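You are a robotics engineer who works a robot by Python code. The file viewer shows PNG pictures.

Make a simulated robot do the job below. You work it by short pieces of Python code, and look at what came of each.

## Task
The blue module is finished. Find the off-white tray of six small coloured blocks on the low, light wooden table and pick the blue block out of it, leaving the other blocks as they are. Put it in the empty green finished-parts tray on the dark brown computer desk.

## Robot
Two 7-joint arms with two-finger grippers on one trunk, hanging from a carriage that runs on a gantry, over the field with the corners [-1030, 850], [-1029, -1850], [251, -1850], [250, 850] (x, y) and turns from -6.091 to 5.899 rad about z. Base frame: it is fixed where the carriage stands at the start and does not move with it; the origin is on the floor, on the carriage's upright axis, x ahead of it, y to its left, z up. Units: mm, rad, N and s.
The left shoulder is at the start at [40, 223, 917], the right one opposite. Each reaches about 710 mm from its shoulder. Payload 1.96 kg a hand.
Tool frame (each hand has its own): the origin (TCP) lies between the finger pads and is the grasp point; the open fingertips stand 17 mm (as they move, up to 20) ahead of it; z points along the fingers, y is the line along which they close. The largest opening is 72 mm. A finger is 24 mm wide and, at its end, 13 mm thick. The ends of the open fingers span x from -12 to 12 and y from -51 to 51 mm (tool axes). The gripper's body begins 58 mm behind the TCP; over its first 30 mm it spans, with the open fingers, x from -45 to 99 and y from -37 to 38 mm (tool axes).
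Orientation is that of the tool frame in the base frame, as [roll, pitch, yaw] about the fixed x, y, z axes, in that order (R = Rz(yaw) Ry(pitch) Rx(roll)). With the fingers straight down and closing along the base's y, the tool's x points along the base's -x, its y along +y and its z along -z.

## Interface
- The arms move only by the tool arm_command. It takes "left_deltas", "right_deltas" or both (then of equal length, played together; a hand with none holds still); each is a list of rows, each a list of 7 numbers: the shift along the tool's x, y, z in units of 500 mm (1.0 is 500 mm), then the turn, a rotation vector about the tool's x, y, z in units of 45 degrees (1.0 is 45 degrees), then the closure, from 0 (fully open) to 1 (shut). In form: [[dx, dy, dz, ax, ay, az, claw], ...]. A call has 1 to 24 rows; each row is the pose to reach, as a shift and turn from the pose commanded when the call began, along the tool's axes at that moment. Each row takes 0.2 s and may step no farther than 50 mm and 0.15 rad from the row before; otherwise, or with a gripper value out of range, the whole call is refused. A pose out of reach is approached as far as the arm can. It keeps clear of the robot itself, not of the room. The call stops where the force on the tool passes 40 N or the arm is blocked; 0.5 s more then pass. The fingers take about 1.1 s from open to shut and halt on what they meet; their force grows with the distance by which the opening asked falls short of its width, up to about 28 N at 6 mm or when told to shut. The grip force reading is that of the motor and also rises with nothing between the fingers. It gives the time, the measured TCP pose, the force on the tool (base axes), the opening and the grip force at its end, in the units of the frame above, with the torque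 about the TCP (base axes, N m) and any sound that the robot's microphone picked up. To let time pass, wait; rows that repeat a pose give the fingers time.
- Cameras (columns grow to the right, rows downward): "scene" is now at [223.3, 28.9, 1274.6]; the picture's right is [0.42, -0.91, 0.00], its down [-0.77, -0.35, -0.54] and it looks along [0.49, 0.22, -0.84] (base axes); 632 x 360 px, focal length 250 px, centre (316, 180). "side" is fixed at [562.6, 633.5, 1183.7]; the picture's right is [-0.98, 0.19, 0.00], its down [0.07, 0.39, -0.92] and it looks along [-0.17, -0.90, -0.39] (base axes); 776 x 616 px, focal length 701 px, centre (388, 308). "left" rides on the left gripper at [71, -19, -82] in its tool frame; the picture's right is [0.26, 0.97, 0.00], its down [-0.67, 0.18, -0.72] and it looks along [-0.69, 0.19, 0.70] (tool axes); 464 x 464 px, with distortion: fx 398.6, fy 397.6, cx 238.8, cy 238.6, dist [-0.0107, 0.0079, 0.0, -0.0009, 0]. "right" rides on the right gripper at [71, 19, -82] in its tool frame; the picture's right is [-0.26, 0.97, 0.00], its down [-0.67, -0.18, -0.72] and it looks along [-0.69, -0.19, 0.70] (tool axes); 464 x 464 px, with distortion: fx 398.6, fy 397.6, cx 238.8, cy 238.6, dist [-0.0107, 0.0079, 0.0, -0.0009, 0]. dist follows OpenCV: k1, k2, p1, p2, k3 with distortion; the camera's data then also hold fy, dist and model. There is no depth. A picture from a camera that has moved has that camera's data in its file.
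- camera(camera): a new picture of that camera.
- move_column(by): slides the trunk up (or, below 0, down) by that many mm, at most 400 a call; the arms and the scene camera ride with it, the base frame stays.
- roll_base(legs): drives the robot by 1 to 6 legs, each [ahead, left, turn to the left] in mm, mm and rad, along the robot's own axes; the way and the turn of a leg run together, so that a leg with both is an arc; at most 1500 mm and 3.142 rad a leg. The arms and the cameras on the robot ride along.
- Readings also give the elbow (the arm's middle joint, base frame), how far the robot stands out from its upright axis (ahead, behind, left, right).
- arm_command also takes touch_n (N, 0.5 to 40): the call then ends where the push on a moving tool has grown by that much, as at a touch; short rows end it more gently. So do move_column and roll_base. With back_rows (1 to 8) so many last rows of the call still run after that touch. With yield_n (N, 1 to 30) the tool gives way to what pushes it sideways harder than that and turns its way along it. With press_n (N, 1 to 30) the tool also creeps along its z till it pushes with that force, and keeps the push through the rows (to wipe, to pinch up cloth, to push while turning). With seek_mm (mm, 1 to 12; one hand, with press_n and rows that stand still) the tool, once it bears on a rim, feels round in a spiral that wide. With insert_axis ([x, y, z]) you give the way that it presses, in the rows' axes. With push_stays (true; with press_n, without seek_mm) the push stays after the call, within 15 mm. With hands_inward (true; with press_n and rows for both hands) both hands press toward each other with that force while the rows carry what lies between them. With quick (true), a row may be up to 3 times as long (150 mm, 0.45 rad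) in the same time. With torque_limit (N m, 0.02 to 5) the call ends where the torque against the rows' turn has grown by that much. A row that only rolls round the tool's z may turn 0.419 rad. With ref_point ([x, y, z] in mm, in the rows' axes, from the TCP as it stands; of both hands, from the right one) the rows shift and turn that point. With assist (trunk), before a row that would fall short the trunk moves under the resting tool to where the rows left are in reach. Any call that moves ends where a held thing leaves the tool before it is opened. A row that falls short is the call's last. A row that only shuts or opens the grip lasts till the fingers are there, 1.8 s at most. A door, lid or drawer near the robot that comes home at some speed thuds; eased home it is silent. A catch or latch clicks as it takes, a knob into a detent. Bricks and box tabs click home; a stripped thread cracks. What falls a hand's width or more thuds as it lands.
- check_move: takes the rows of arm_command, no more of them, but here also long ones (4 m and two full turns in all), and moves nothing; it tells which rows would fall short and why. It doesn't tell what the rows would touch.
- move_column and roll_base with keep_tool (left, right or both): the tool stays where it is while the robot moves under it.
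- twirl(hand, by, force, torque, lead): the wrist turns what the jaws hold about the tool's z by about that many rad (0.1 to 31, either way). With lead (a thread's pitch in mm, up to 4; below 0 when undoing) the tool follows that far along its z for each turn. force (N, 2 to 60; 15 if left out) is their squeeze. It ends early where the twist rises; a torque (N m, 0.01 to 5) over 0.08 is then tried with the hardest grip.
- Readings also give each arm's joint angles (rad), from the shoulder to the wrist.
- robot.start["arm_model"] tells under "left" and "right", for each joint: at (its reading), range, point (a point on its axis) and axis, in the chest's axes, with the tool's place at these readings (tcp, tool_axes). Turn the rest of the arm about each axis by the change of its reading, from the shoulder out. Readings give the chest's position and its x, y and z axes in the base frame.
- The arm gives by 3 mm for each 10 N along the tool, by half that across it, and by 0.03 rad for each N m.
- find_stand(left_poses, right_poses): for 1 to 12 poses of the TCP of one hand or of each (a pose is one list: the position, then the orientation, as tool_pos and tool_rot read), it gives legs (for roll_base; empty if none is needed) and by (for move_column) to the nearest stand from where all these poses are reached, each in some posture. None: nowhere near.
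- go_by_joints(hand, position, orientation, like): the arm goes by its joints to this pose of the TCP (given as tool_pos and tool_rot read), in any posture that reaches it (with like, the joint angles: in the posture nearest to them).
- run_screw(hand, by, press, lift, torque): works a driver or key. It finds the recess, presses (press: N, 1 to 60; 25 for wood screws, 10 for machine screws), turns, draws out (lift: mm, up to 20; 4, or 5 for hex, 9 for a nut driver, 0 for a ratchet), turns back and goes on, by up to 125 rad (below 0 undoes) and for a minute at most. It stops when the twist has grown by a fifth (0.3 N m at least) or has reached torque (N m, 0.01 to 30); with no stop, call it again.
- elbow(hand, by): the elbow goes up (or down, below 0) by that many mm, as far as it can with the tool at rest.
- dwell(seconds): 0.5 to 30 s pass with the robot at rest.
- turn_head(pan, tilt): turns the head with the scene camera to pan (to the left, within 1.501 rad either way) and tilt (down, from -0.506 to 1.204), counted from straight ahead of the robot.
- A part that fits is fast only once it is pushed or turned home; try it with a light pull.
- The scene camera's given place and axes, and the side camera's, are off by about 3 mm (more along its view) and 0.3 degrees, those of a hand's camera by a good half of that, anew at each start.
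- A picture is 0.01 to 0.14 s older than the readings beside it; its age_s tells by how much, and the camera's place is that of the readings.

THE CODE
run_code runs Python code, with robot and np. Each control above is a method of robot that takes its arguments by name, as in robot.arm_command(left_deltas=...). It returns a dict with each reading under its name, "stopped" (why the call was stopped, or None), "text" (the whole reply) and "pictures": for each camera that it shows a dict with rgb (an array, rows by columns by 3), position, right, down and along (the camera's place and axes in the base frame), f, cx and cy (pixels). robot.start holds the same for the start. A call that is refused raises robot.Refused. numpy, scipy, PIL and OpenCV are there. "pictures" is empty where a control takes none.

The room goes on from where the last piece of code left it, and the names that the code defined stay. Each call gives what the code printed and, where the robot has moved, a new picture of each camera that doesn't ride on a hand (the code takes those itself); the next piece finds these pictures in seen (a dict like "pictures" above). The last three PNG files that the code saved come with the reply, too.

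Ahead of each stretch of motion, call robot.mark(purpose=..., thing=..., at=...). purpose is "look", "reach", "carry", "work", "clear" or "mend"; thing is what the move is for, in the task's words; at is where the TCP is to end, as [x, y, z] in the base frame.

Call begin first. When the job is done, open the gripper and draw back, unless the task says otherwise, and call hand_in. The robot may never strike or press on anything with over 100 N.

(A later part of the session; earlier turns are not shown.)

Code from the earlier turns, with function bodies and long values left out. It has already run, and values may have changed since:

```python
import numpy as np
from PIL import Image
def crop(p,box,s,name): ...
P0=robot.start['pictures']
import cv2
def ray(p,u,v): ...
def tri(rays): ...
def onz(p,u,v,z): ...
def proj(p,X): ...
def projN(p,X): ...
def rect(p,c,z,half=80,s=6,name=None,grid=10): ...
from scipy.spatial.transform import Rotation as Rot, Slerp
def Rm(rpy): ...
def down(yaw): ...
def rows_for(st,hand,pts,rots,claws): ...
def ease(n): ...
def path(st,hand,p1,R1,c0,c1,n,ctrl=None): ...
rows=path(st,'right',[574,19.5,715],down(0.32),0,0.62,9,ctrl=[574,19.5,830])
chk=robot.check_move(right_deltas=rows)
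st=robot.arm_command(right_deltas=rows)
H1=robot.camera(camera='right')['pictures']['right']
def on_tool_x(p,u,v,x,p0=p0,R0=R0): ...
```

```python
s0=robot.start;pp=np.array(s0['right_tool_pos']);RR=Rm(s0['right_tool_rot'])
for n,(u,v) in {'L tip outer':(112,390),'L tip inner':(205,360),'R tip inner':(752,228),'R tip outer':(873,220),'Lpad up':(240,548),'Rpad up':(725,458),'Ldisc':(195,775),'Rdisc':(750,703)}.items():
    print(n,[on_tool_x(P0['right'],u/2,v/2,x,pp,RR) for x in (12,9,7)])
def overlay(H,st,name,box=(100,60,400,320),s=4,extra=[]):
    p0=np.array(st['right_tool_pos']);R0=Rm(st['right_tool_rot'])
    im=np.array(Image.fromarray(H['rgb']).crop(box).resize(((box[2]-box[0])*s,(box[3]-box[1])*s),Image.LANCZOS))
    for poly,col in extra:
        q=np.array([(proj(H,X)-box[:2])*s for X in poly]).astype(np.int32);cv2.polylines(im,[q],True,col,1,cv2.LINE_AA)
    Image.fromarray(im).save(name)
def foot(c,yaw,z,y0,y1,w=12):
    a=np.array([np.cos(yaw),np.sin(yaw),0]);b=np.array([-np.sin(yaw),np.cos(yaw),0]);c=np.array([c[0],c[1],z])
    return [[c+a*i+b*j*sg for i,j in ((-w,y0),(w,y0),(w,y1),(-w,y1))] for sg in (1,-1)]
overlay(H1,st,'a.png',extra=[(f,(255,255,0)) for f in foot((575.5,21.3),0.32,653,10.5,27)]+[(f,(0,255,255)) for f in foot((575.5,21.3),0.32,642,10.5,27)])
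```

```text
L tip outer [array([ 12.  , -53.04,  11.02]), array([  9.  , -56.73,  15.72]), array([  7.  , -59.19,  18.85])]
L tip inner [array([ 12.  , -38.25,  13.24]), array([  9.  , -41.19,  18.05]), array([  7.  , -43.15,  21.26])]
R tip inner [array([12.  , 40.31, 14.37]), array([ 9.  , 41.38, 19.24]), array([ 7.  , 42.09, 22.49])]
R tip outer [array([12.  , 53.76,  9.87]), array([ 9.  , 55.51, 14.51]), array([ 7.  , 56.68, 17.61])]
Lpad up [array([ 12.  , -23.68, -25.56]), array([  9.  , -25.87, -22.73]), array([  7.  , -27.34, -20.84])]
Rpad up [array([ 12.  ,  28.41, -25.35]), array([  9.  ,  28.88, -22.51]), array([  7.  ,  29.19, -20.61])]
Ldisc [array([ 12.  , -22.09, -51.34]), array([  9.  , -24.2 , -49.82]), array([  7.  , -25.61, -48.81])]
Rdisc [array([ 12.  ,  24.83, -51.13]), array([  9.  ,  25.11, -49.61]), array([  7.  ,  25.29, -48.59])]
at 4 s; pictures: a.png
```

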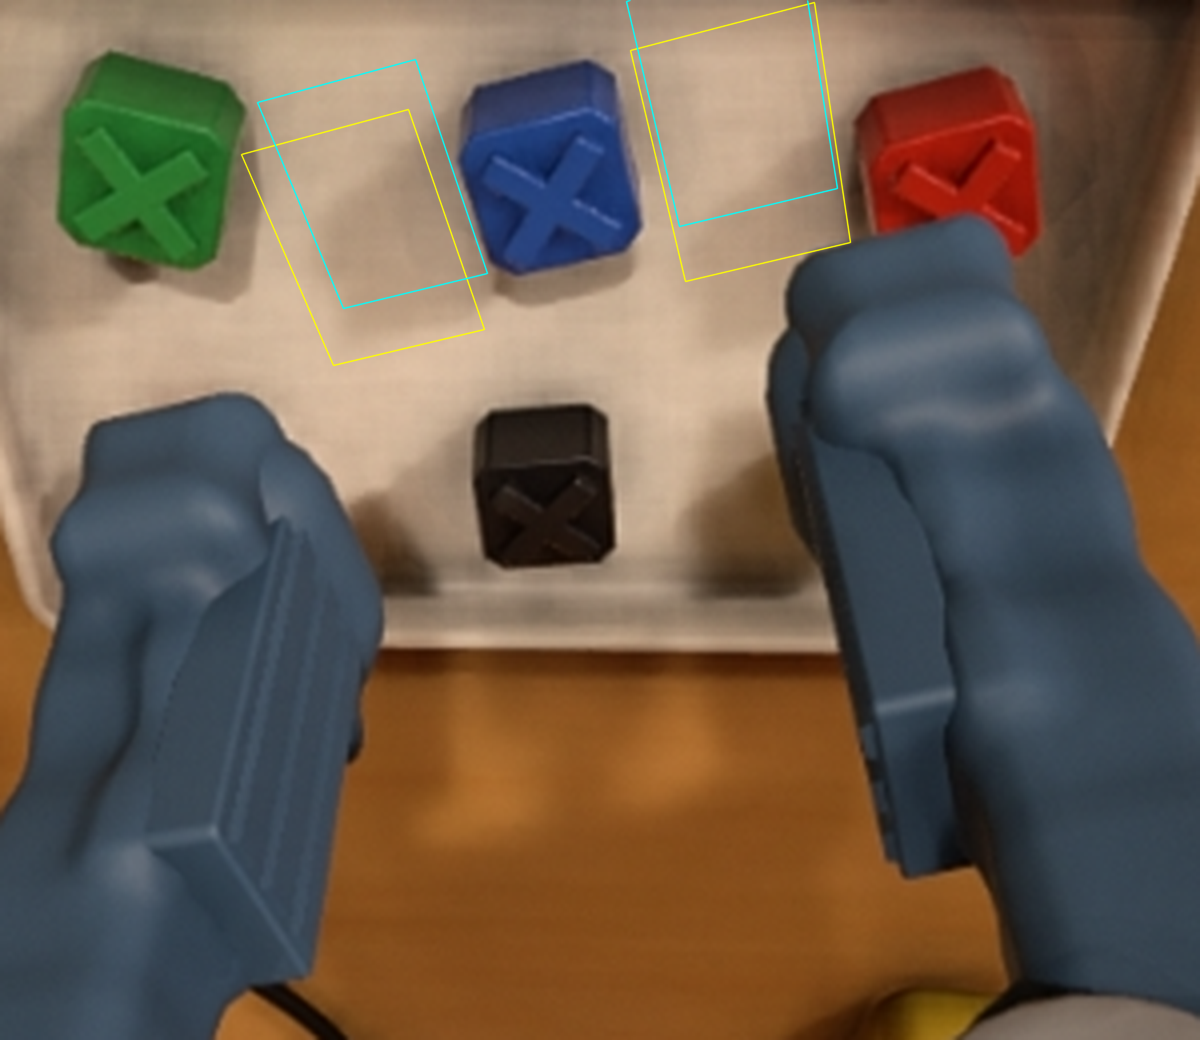

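```python
robot.mark(purpose='reach',thing='blue block',at=[575.3,20.4,662])
st_prev=st
# shifts are counted from the commanded pose
cmd={'right_tool_pos':[574,19.5,715],'right_tool_rot':down(0.32).as_euler('xyz')}
rows=path(st,'right',[575.3,20.4,681],down(0.32),0.62,0.755,4)
for r,c in zip(rows,(0.70,0.755,0.755,0.755)): r[6]=c
st=robot.arm_command(right_deltas=rows);print(st['text'])
H2=robot.camera(camera='right')['pictures']['right']
overlay(H2,st,'a.png',box=(80,40,400,340),s=3)
rect(H2,(580,20),653.5,half=60,s=8,name='b.png')
```

```text
time: 5.9
left_tool_pos: [533.4, 300.1, 930.9]
left_tool_rot: [-3.14, 0.0, -3.14]
left_ft_force: [-0.1, 0.2, -0.3]
left_moment: [-0.01, -0.02, 0.01]
left_gripper_width: 72.2
left_grasp_force: 0.2
left_joint angles: [2.951, 0.005, -0.007, 1.712, 0.01, -1.239, -0.017]
left_elbow: [268.4, 298.4, 1169.1]
right_tool_pos: [572.7, 18.8, 682.0]
right_tool_rot: [3.141, 0.0, -2.82]
right_ft_force: [0.2, -1.0, 0.0]
right_moment: [0.0, -0.02, -0.01]
right_gripper_width: 17.3
right_grasp_force: 0.0
right_joint angles: [2.231, -0.265, 0.351, 1.531, 0.154, -0.674, 0.002]
right_elbow: [405.6, -72.2, 1046.4]
right joints allow a turn about the tool's z of: [3.665, -1.047]
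trunk travel left (down, up): [-400.0, 440.0]
robot x, y, heading: [151.9, 73.2, 0.0]
stands out: [471.0, 94.0, 278.0, 285.0]
chest position: [149.5, 74.8, 916.8]
chest axes: [[1.0, -0.0009, 0.0], [0.0009, 1.0, 0.0], [0.0, 0.0, 1.0]]
head pan, tilt: [0.428, 1.002]
at 6 s; pictures: scene, side, a.png, b.png
```

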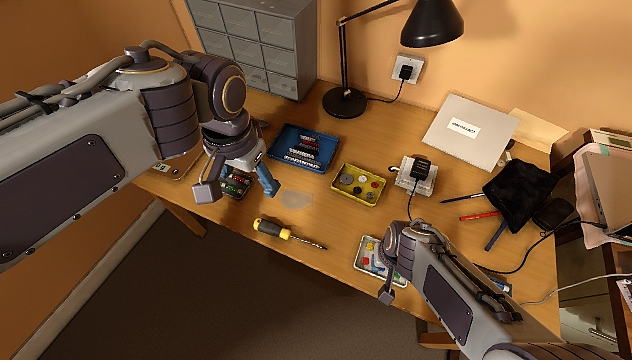

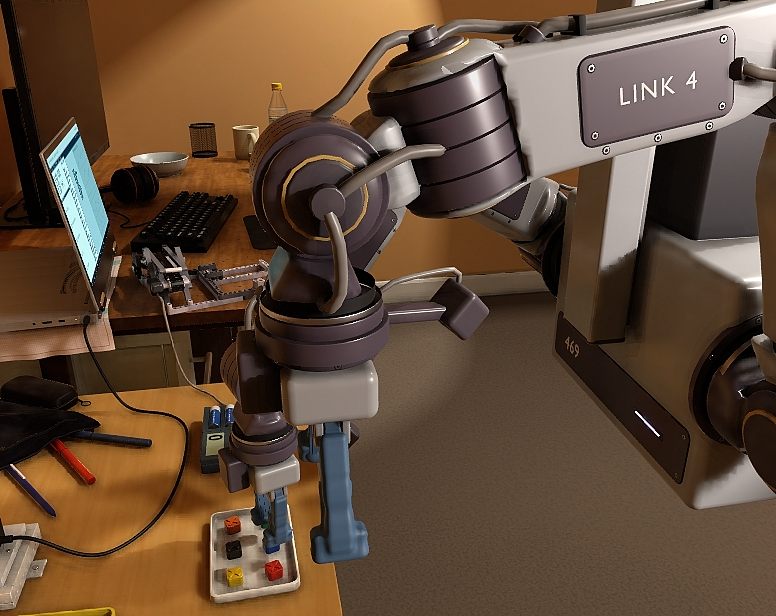

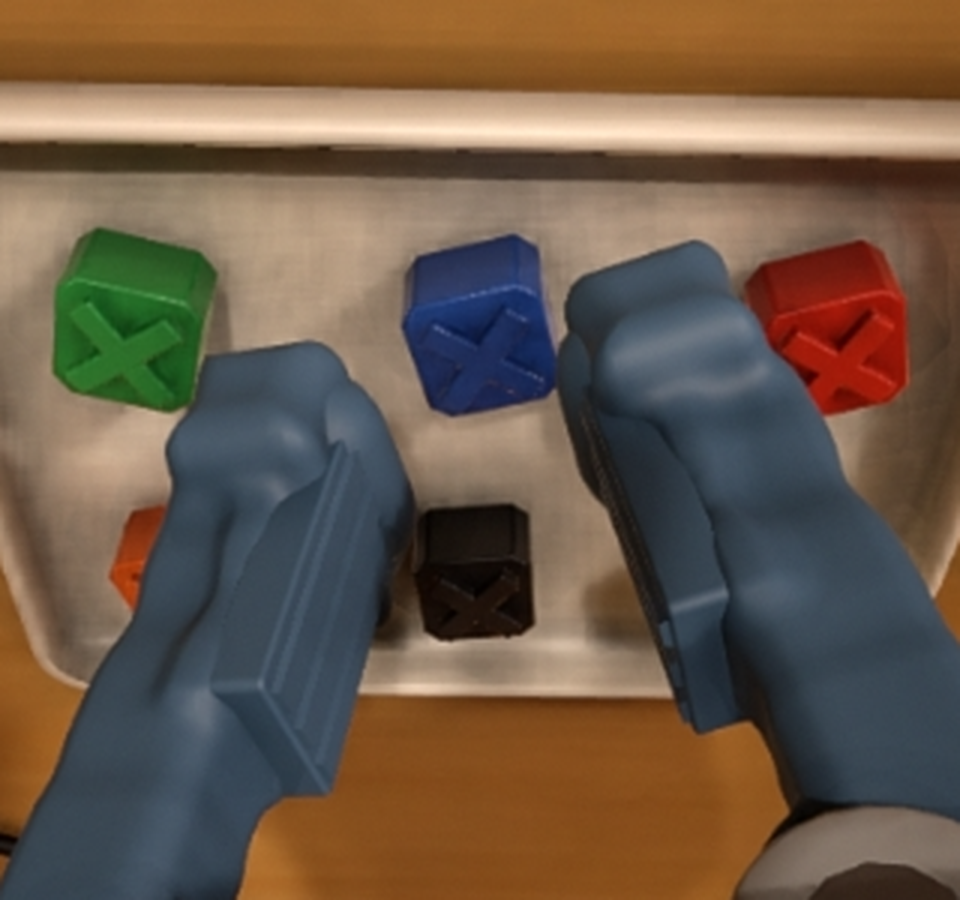

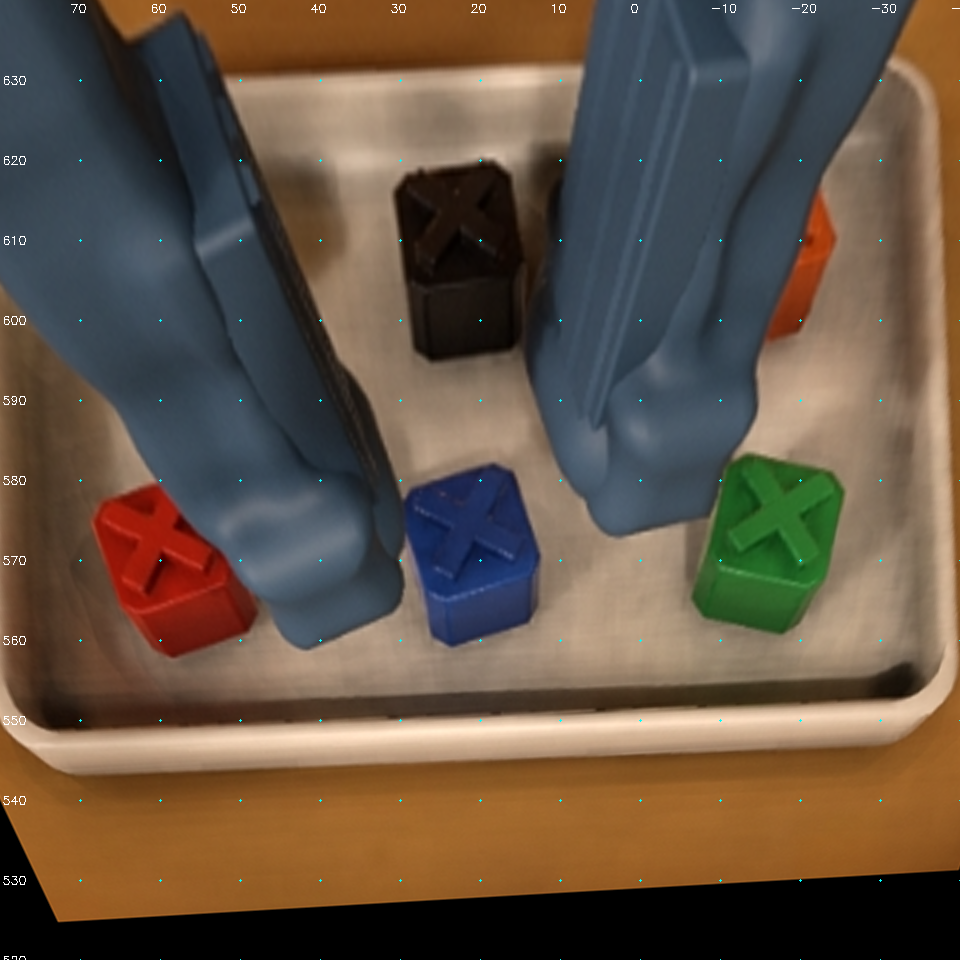

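```python
r=robot.camera(camera='right');H2=r['pictures']['right'];print({k:r.get(k) for k in ('right_tool_pos','right_tool_rot','right_gripper_width')})
p0=np.array(st['right_tool_pos']);R0=Rm(st['right_tool_rot'])
print('cam in tool',R0.inv().apply(H2['position']-p0), 'H1',H1['position'],'H2',H2['position'])
def px(u,v): return 80+u/3,40+v/3
for n,(u,v) in {'L tip outer':(204,362),'L tip inner':(340,358),'L lip':(365,395),'L far lip':(414,505),'R tip inner':(567,295),'R lip':(558,365),'R tip outer':(724,258),'Lpad low':(345,445),'Lpad up':(262,686),'Rpad low':(583,410),'Rpad up':(672,607),'Lbulge':(166,455),'Rbulge':(762,335)}.items():
    print(n,[on_tool_x(H2,*px(u,v),x,p0,R0) for x in (12,9,0,-9)])
for k,h1,h2 in (('blue',(477,220),(481,361)),('green',(272,218),(121,357)),('black',(473,379),(477,606))):
    X,e=tri([ray(H1,h1[0]/2,h1[1]/2),ray(H2,*px(*h2))]);print(k,X,np.array(e))
for z in (650,652,654):
    print(z,{k:R0.inv().apply(onz(H2,*px(*h),z)-p0) for k,h in {'blue':(481,361),'green':(121,357),'red':(840,360)}.items()})
    print('   ',{k:R0.inv().apply(onz(H2,*px(*h),z)-p0) for k,h in {'bl1':(403,323),'bl2':(431,405),'br1':(540,297),'br2':(557,380),'g':(207,320),'r':(765,335)}.items()})
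crop(H2,(120,90,350,230),5,'a.png')
```

```text
{'right_tool_pos': None, 'right_tool_rot': None, 'right_gripper_width': None}
cam in tool [ 70.21  20.59 -80.59] H1 [501.2  17.5 795.3] H2 [499.6  16.1 762.6]
L tip outer [array([ 12.  , -22.57,  17.46]), array([  9.  , -24.8 ,  22.52]), array([  0.  , -31.47,  37.68]), array([ -9.  , -38.15,  52.84])]
L tip inner [array([12.  , -8.1 , 12.58]), array([ 9.  , -9.58, 17.39]), array([  0.  , -14.01,  31.79]), array([ -9.  , -18.45,  46.2 ])]
L lip [array([12.  , -5.2 ,  5.79]), array([ 9.  , -6.53, 10.24]), array([  0.  , -10.52,  23.59]), array([ -9.  , -14.51,  36.95])]
L far lip [array([ 12.  ,  -0.09, -10.43]), array([ 9.  , -1.16, -6.82]), array([ 0.  , -4.35,  4.03]), array([-9.  , -7.55, 14.88])]
R tip inner [array([12.  , 13.46, 14.24]), array([ 9.  , 13.09, 19.12]), array([ 0.  , 11.98, 33.78]), array([-9.  , 10.88, 48.45])]
R lip [array([12.  , 12.1 ,  3.82]), array([ 9.  , 11.66,  8.17]), array([ 0.  , 10.34, 21.22]), array([-9.  ,  9.03, 34.27])]
R tip outer [array([12.  , 27.6 , 14.29]), array([ 9.  , 27.96, 19.17]), array([ 0.  , 29.04, 33.84]), array([-9.  , 30.12, 48.51])]
Lpad low [array([12.  , -6.54, -0.82]), array([ 9.  , -7.94,  3.29]), array([  0.  , -12.13,  15.62]), array([ -9.  , -16.33,  27.95])]
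Lpad up [array([ 12.  , -10.65, -26.49]), array([  9.  , -12.26, -23.71]), array([  0.  , -17.09, -15.34]), array([ -9.  , -21.92,  -6.98])]
Rpad low [array([12.  , 13.79, -3.06]), array([ 9.  , 13.44,  0.94]), array([ 0.  , 12.39, 12.92]), array([-9.  , 11.34, 24.91])]
Rpad up [array([ 12.  ,  18.27, -26.1 ]), array([  9.  ,  18.15, -23.29]), array([  0.  ,  17.79, -14.86]), array([-9.  , 17.43, -6.43])]
Lbulge [array([ 12.  , -23.87,   3.48]), array([  9.  , -26.16,   7.81]), array([  0.  , -33.04,  20.81]), array([ -9.  , -39.92,  33.81])]
Rbulge [array([12.  , 28.8 ,  1.69]), array([ 9.  , 29.23,  5.93]), array([ 0.  , 30.5 , 18.65]), array([-9.  , 31.77, 31.38])]
blue [578.47  21.48 647.51] [0.09 0.09]
green [579.93 -19.28 648.06] [0.26 0.26]
black [617.67  22.98 648.87] [0.2 0.2]
650 {'blue': array([-4.65,  1.04, 32.  ]), 'green': array([  6.44, -37.63,  31.98]), 'red': array([-15.07,  39.98,  32.02])}
    {'bl1': array([ 2.37, -5.89, 32.  ]), 'bl2': array([-9.01, -6.12, 32.  ]), 'br1': array([ 1.61,  9.27, 32.01]), 'br2': array([-9.41,  8.71, 32.01]), 'g': array([  8.34, -26.37,  31.98]), 'r': array([-9.54, 32.15, 32.02])}
652 {'blue': array([-3.32,  1.39, 30.  ]), 'green': array([  7.57, -36.6 ,  29.98]), 'red': array([-13.55,  39.64,  30.02])}
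    {'bl1': array([ 3.57, -5.42, 30.  ]), 'bl2': array([-7.6 , -5.65, 30.  ]), 'br1': array([ 2.83,  9.47, 30.01]), 'br2': array([-7.99,  8.92, 30.01]), 'g': array([  9.44, -25.53,  29.98]), 'r': array([-8.13, 31.94, 30.02])}
654 {'blue': array([-1.99,  1.73, 28.  ]), 'green': array([  8.7 , -35.56,  27.98]), 'red': array([-12.04,  39.29,  28.02])}
    {'bl1': array([ 4.78, -4.95, 28.  ]), 'bl2': array([-6.19, -5.17, 28.  ]), 'br1': array([ 4.05,  9.67, 28.01]), 'br2': array([-6.58,  9.13, 28.01]), 'g': array([ 10.54, -24.7 ,  27.99]), 'r': array([-6.71, 31.74, 28.02])}
at 6 s; pictures: a.png
```

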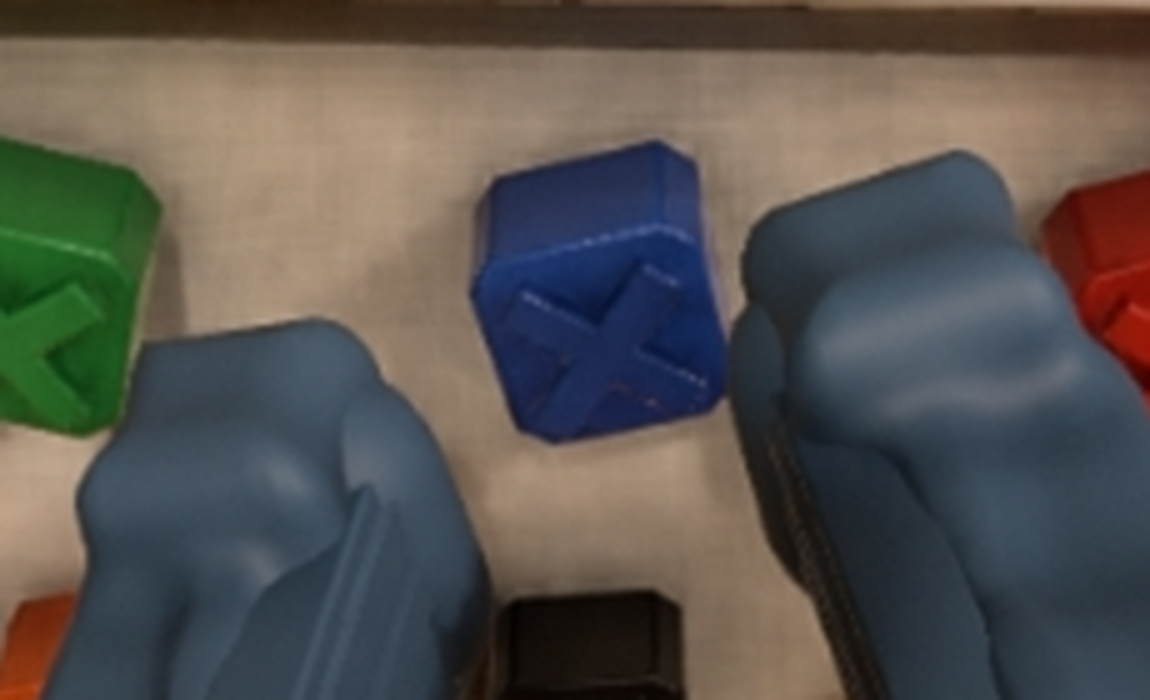

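```python
a=np.array([np.cos(.32),np.sin(.32),0])
tgt=p0+4*a;tgt[2]=661.5
robot.mark(purpose='reach',thing='blue block',at=[float(x) for x in tgt])
pts=[p0+2*a+[0,0,-1.5],p0+4*a+[0,0,-5],p0+4*a+[0,0,-10],p0+4*a+[0,0,-15],p0+4*a+[0,0,-18.5],tgt]
rows=rows_for(st,'right',pts,[R0]*6,[0.711]*6)
st=robot.arm_command(right_deltas=rows,touch_n=3);print(st['text'])
H3=robot.camera(camera='right')['pictures']['right']
crop(H3,(60,40,420,400),3,'a.png')
crop(robot.camera(camera='side')['pictures']['side'],(205,490,315,610),8,'b.png')
```

```text
time: 7.5
left_tool_pos: [533.3, 300.2, 930.8]
left_tool_rot: [-3.14, 0.0, -3.14]
left_ft_force: [-0.5, -0.2, 0.0]
left_moment: [0.0, -0.03, -0.01]
left_gripper_width: 72.2
left_grasp_force: 0.0
left_joint angles: [2.95, 0.005, -0.007, 1.716, 0.01, -1.236, -0.017]
left_elbow: [265.9, 298.7, 1166.6]
right_tool_pos: [578.3, 21.6, 660.7]
right_tool_rot: [3.14, 0.0, -2.819]
right_ft_force: [0.3, -0.1, -0.3]
right_moment: [0.02, 0.01, 0.04]
right_gripper_width: 21.1
right_grasp_force: 0.0
right_joint angles: [2.143, -0.262, 0.363, 1.471, 0.209, -0.648, -0.038]
right_elbow: [412.7, -72.3, 1034.3]
right joints allow a turn about the tool's z of: [3.665, -3.142]
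trunk travel left (down, up): [-400.0, 440.0]
robot x, y, heading: [151.9, 73.2, 0.0]
stands out: [476.0, 94.0, 278.0, 285.0]
chest position: [149.1, 73.7, 917.7]
chest axes: [[1.0, -0.0009, 0.0], [0.0009, 1.0, 0.0], [0.0, 0.0, 1.0]]
head pan, tilt: [0.428, 1.002]
at 7 s; pictures: scene, side, a.png, b.png
```

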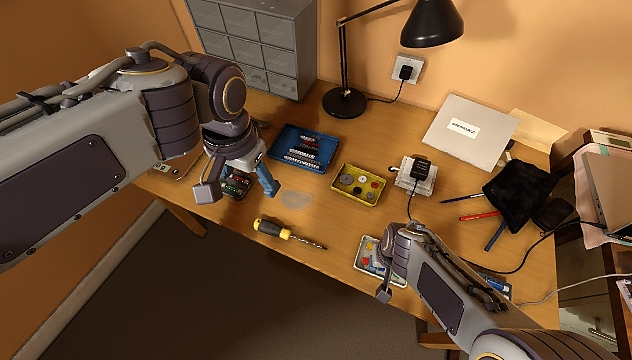

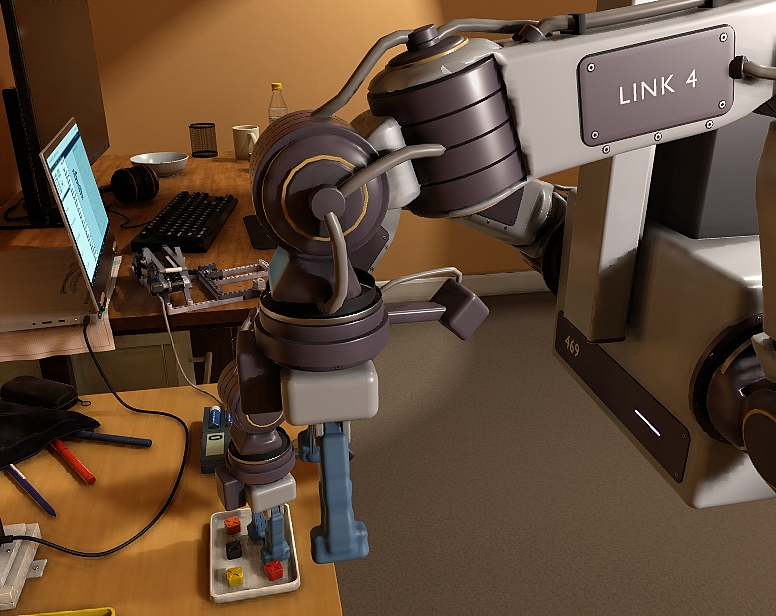

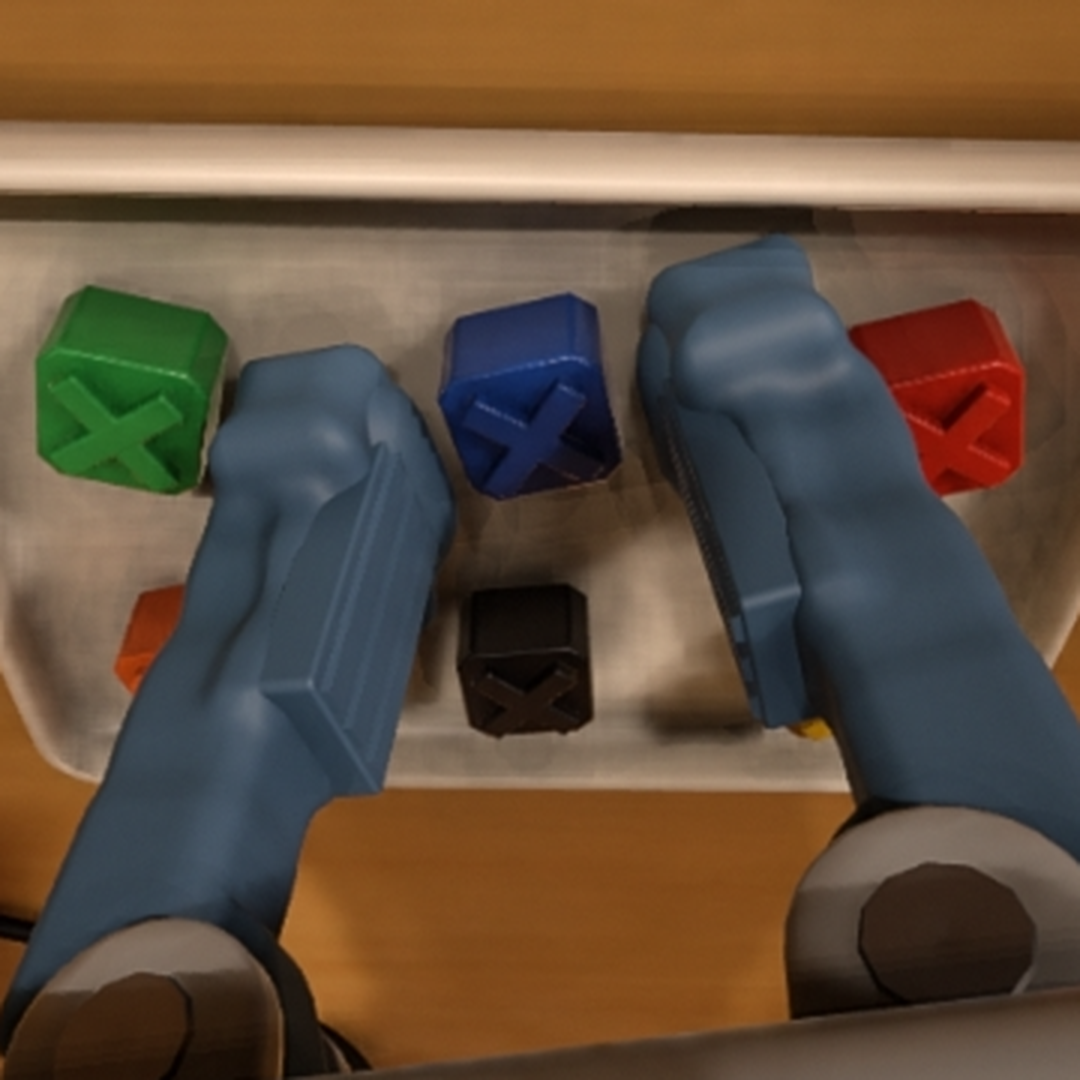

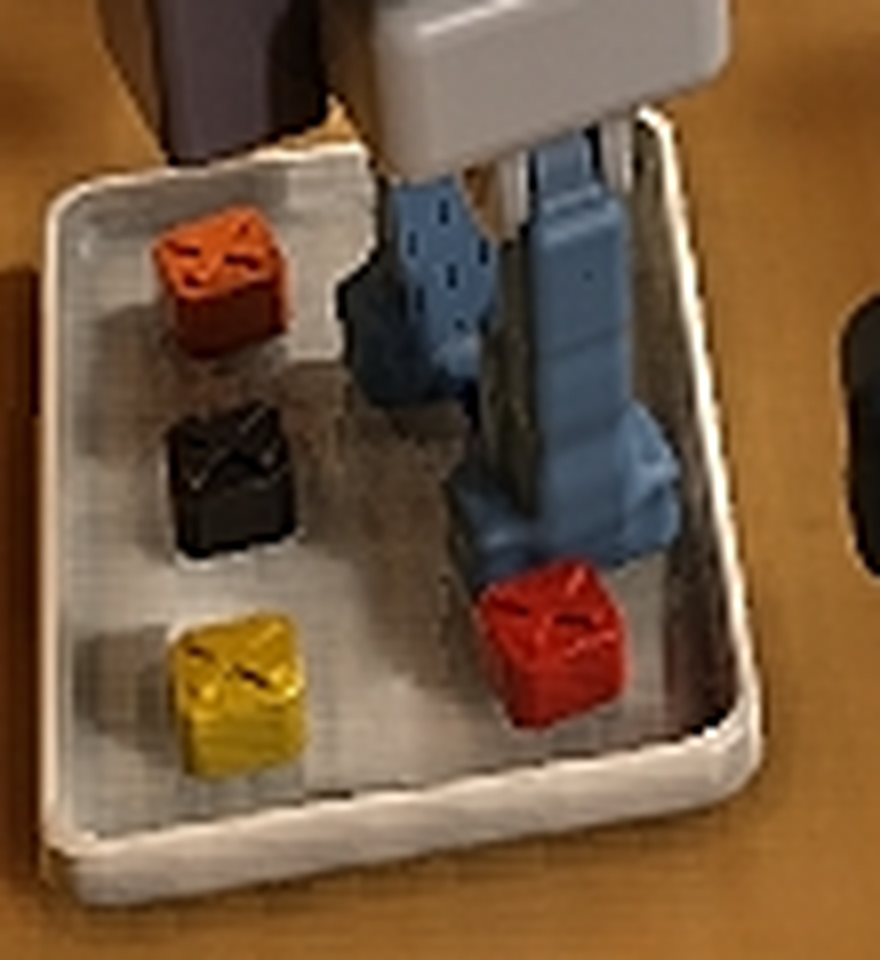

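```python
G=0.87
robot.mark(purpose='reach',thing='blue block',at=[float(x) for x in st['right_tool_pos']])
st=robot.arm_command(right_deltas=[[0,0,0,0,0,0,G]]);print(st['text'])
H4=robot.camera(camera='right')['pictures']['right']
crop(H4,(60,40,420,400),3,'a.png')
```

```text
time: 8.2
left_tool_pos: [533.4, 300.2, 930.9]
left_tool_rot: [-3.14, 0.0, -3.14]
left_ft_force: [-0.1, -0.6, -0.7]
left_mean force: [-0.05, -0.05, -0.02]
left_moment: [-0.01, 0.03, -0.01]
left_gripper_width: 72.2
left_grasp_force: 0.1
left_joint angles: [2.95, 0.005, -0.007, 1.716, 0.01, -1.236, -0.017]
left_elbow: [265.9, 298.7, 1166.6]
right_tool_pos: [578.4, 21.5, 660.6]
right_tool_rot: [3.141, 0.0, -2.819]
right_ft_force: [0.0, -0.2, 0.0]
right_mean force: [-0.06, -0.16, 0.48]
right_moment: [-0.03, -0.01, 0.04]
right_gripper_width: 15.8
right_grasp_force: 18.2
right_joint angles: [2.143, -0.262, 0.361, 1.471, 0.209, -0.648, -0.038]
right_elbow: [412.7, -72.3, 1034.3]
right joints allow a turn about the tool's z of: [3.665, -3.142]
trunk travel left (down, up): [-400.0, 440.0]
robot x, y, heading: [151.9, 73.2, 0.0]
stands out: [476.0, 94.0, 278.0, 285.0]
chest position: [149.1, 73.7, 917.7]
chest axes: [[1.0, -0.0009, 0.0], [0.0009, 1.0, 0.0], [0.0, 0.0, 1.0]]
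head pan, tilt: [0.428, 1.002]
at 8 s; pictures: scene, side, a.png
```

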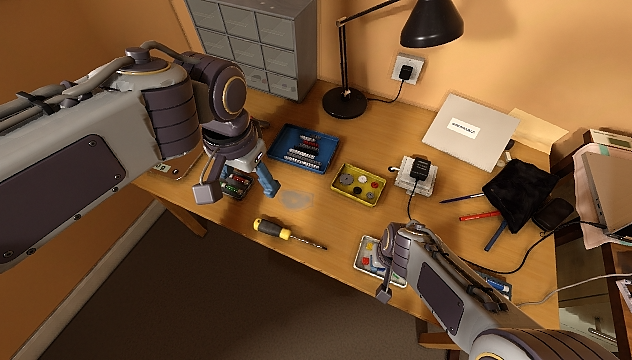

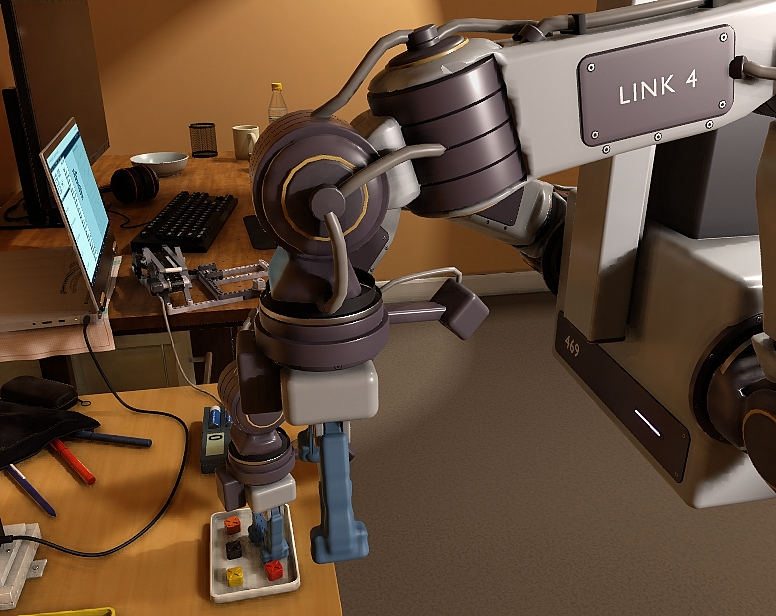

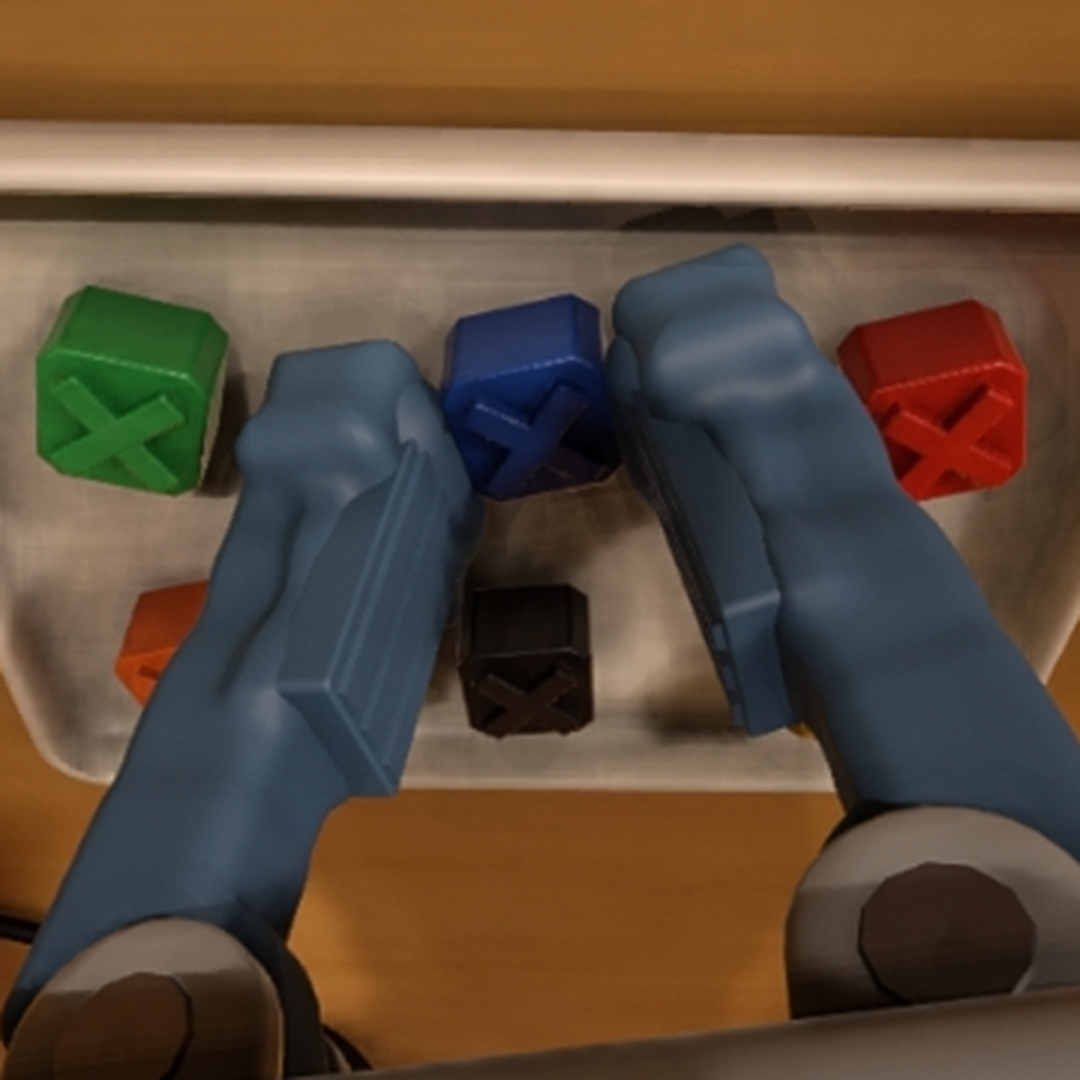

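```python
carry=[552,-10,900]
robot.mark(purpose='carry',thing='blue block',at=carry)
p0=np.array(st['right_tool_pos']);R0=Rm(st['right_tool_rot'])
s=ease(11);pts=[];rots=[]
sl=Slerp([0,1],Rot.concatenate([R0,down(0.15)]))
for t in s:
    w=np.clip((t-0.2)/0.8,0,1);w=w*w*(3-2*w)
    pts.append([p0[0]+(carry[0]-p0[0])*w,p0[1]+(carry[1]-p0[1])*w,p0[2]+(carry[2]-p0[2])*t]);rots.append(sl(w))
rows=rows_for(st,'right',pts,rots,[G]*11)
c=robot.check_move(right_deltas=rows);print(c['text'])
if 'every row is in reach' in c['text']:
    st=robot.arm_command(right_deltas=rows);print(st['text'])
    H5=robot.camera(camera='right')['pictures']['right'];crop(H5,(0,0,464,464),2,'a.png')
    robot.mark(purpose='look',thing='green finished-parts tray',at=carry)
    st=robot.turn_head(pan=-0.7,tilt=0.85)
    S5=robot.camera(camera='scene')['pictures']['scene'];crop(S5,(0,0,632,360),2,'b.png')
```

```text
every row is in reach
time: 10.9
left_tool_pos: [533.4, 300.2, 930.9]
left_tool_rot: [-3.14, 0.0, -3.14]
left_ft_force: [0.4, -0.3, 0.4]
left_moment: [0.03, 0.01, 0.0]
left_gripper_width: 72.2
left_grasp_force: 0.1
left_joint angles: [2.95, 0.005, -0.007, 1.716, 0.01, -1.236, -0.017]
left_elbow: [265.9, 298.7, 1166.6]
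right_tool_pos: [551.5, -9.2, 899.7]
right_tool_rot: [-3.14, -0.004, -2.992]
right_ft_force: [-0.9, -0.4, -0.2]
right_moment: [-0.02, 0.03, -0.02]
right_gripper_width: 15.8
right_grasp_force: 18.0
right_joint angles: [2.749, -0.084, 0.459, 1.557, 0.276, -1.187, 0.049]
right_elbow: [312.9, -115.6, 1145.3]
right joints allow a turn about the tool's z of: [3.665, -2.443]
trunk travel left (down, up): [-400.0, 440.0]
robot x, y, heading: [151.9, 73.2, 0.0]
stands out: [449.0, 94.0, 278.0, 278.0]
chest position: [149.1, 73.7, 917.7]
chest axes: [[1.0, -0.0009, 0.0], [0.0009, 1.0, 0.0], [0.0, 0.0, 1.0]]
head pan, tilt: [0.428, 1.002]
at 13 s; pictures: scene, side, a.png, b.png
```

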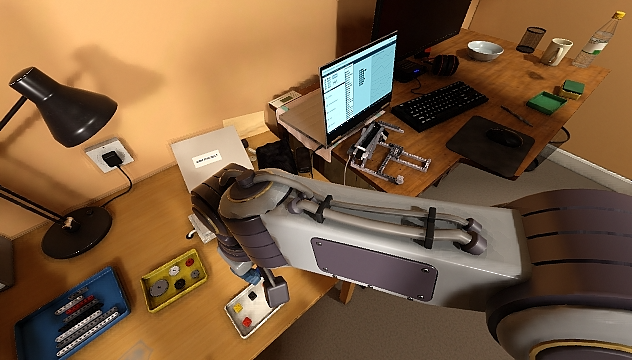

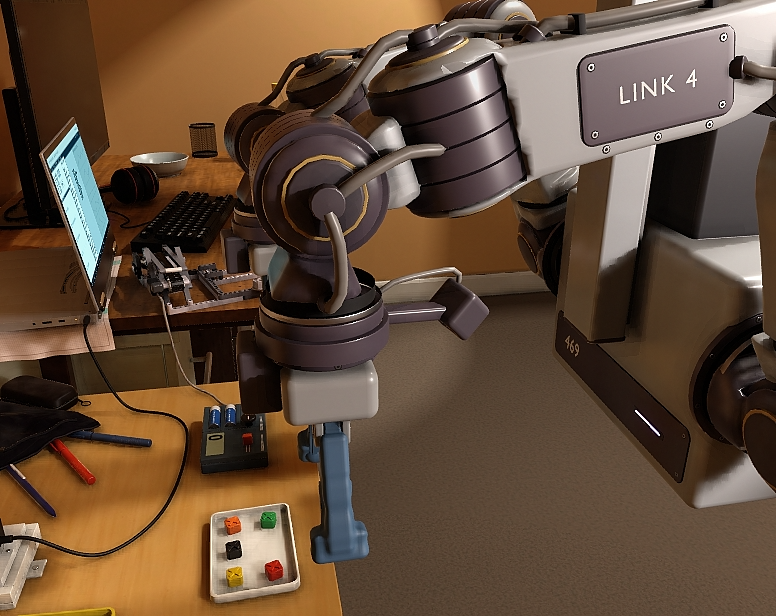

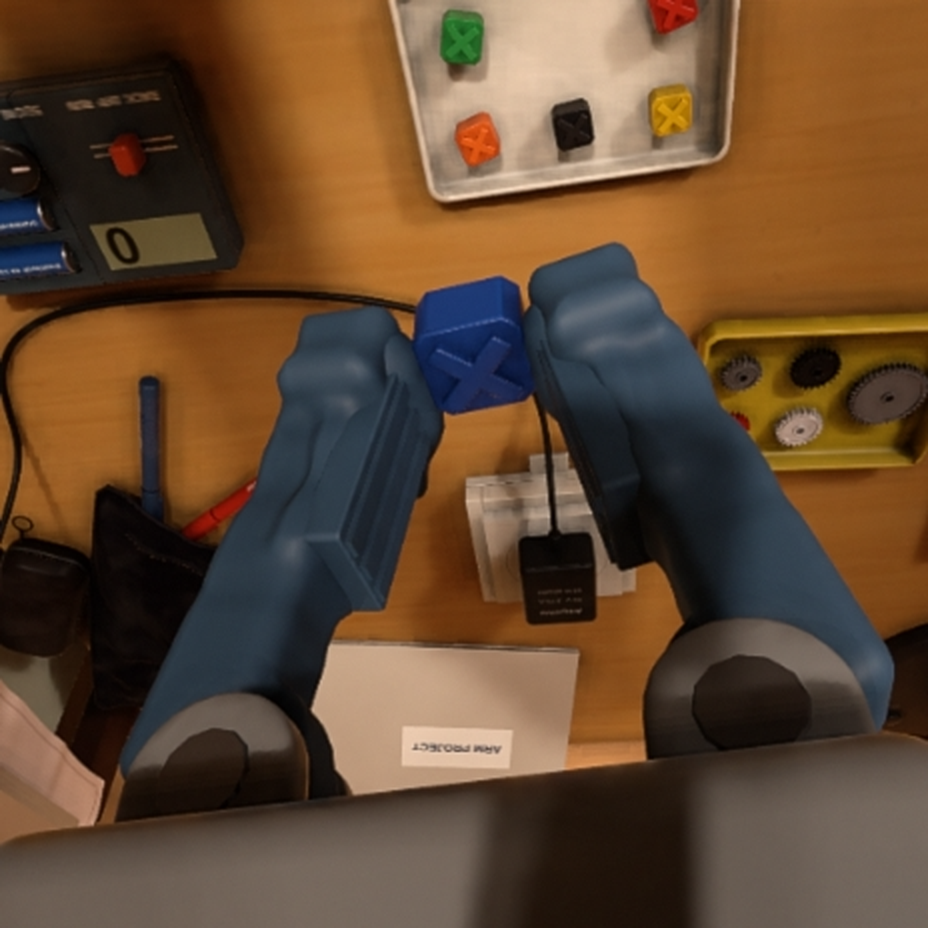

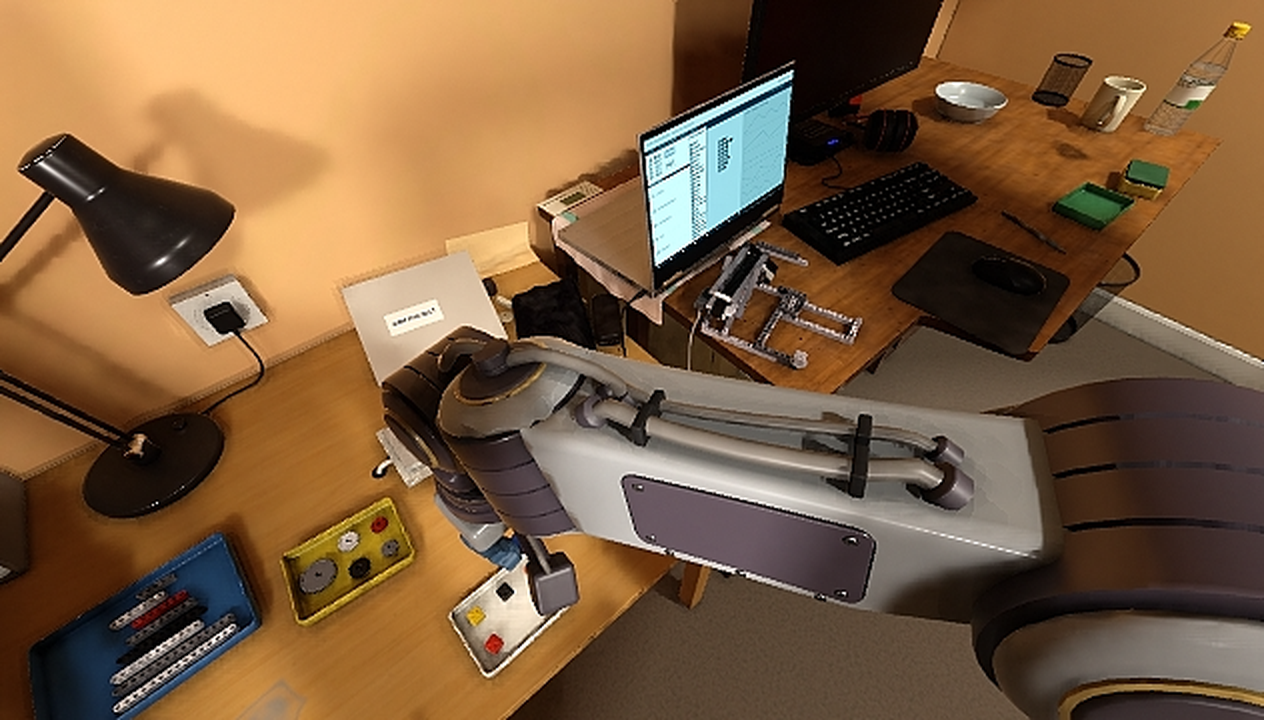

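```python
crop(S5,(510,70,600,130),10,'a.png')
sd=lambda u,v:(220+u/6,110+v/6)
pairs={'tray_nearL':((1053/2,205/2),sd(360,455)),'tray_nearR':((1097/2,223/2),sd(570,453)),'tray_farL':((1088/2,183/2),sd(372,388)),'tray_farR':((1134/2,200/2),sd(565,386)),
'desk corner near':((1035/2,352/2),sd(833,762)),'desk corner far':((1220/2,141/2),sd(560,232)),'bottle cap':((1240/2,27/2),(277,85)),'laptop top near':((638/2,135/2),(40,150)),'laptop top far':((795/2,62/2),(75,118)),
'mech top':((752/2,245/2),(140,248)),'mech front':((858/2,320/2),(268,265)),'mouse':((1010/2,272/2),(302,213))}
for k,(a_,b_) in pairs.items():
    X,e=tri([ray(S5,*a_),ray(P0['side'],*b_)]);print(k,X,np.array(e))
```

```text
tray_nearL [  499.82 -1113.03   777.3 ] [2. 2.]
tray_nearR [  419.55 -1089.86   783.  ] [3.77 3.77]
tray_farL [  487.89 -1258.6    773.74] [1.66 1.66]
tray_farR [  405.23 -1247.86   775.29] [1.54 1.54]
desk corner near [ 363.2  -726.1   756.23] [1. 1.]
desk corner far [  363.58 -1732.88   755.98] [1.61 1.61]
bottle cap [  472.18 -1694.73   965.03] [1.34 1.34]
laptop top near [ 839.3  -381.58 1007.38] [3.66 3.66]
laptop top far [ 869.44 -734.52 1004.43] [0.26 0.26]
mech top [ 757.73 -553.62  809.31] [4.72 4.72]
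mech front [ 555.54 -576.25  764.09] [6.45 6.45]
mouse [ 465.15 -851.59  776.55] [2.22 2.22]
at 13 s; pictures: a.png
```

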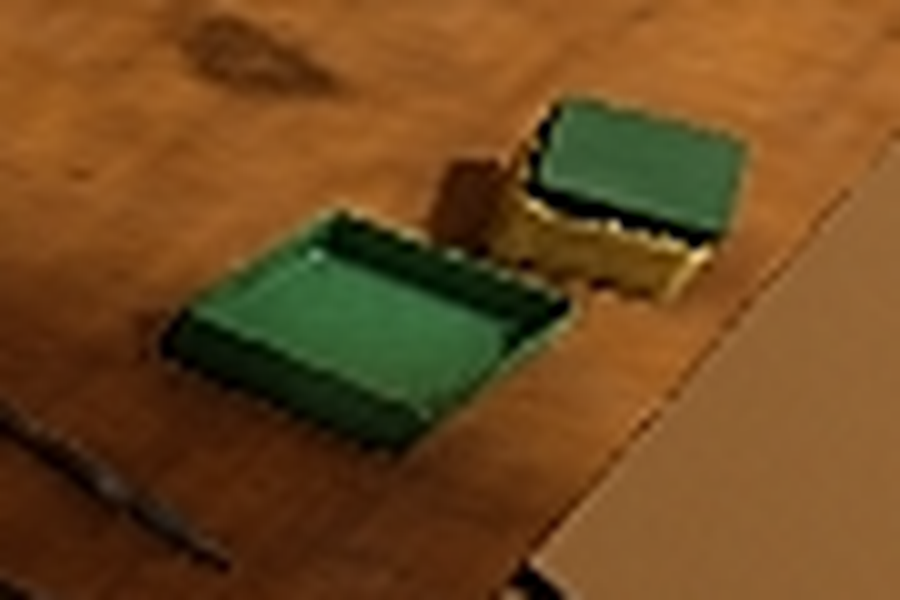

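```python
robot.mark(purpose='carry',thing='blue block to the green finished-parts tray',at=[453,-1182,785])
st=robot.roll_base(legs=[[-150,-1150,0]]);print(st['text'])
H6=robot.camera(camera='right')['pictures']['right'];crop(H6,(0,0,464,464),2,'a.png')
D6=robot.camera(camera='side')['pictures']['side'];crop(D6,(240,90,380,230),7,'b.png')
```

```text
time: 17.8
left_tool_pos: [429.8, -495.2, 932.2]
left_tool_rot: [-3.141, 0.001, -3.128]
left_ft_force: [0.4, 0.1, 0.7]
left_moment: [-0.01, 0.02, 0.0]
left_gripper_width: 72.2
left_grasp_force: 0.1
left_joint angles: [2.95, 0.005, -0.007, 1.716, 0.01, -1.236, -0.017]
left_elbow: [158.6, -503.6, 1169.4]
right_tool_pos: [452.1, -804.8, 898.4]
right_tool_rot: [-3.139, -0.003, -2.977]
right_ft_force: [0.5, -0.3, 0.2]
right_moment: [-0.02, -0.02, -0.03]
right_gripper_width: 8.5
right_grasp_force: 0.1
right_joint angles: [2.749, -0.084, 0.459, 1.557, 0.276, -1.187, 0.051]
right_elbow: [216.7, -914.1, 1145.9]
trunk travel left (down, up): [-401.0, 439.0]
robot x, y, heading: [48.6, -728.8, 0.019]
stands out: [449.0, 94.0, 279.0, 277.0]
chest position: [49.0, -727.3, 918.3]
chest axes: [[0.9999, 0.0136, 0.0], [-0.0136, 0.9999, 0.0002], [0.0, -0.0002, 1.0]]
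head pan, tilt: [-0.702, 0.852]
heard: thud
stopped in leg 1: the held thing left the tool; the commanded pose is now the measured one
at 18 s; pictures: scene, side, a.png, b.png
```

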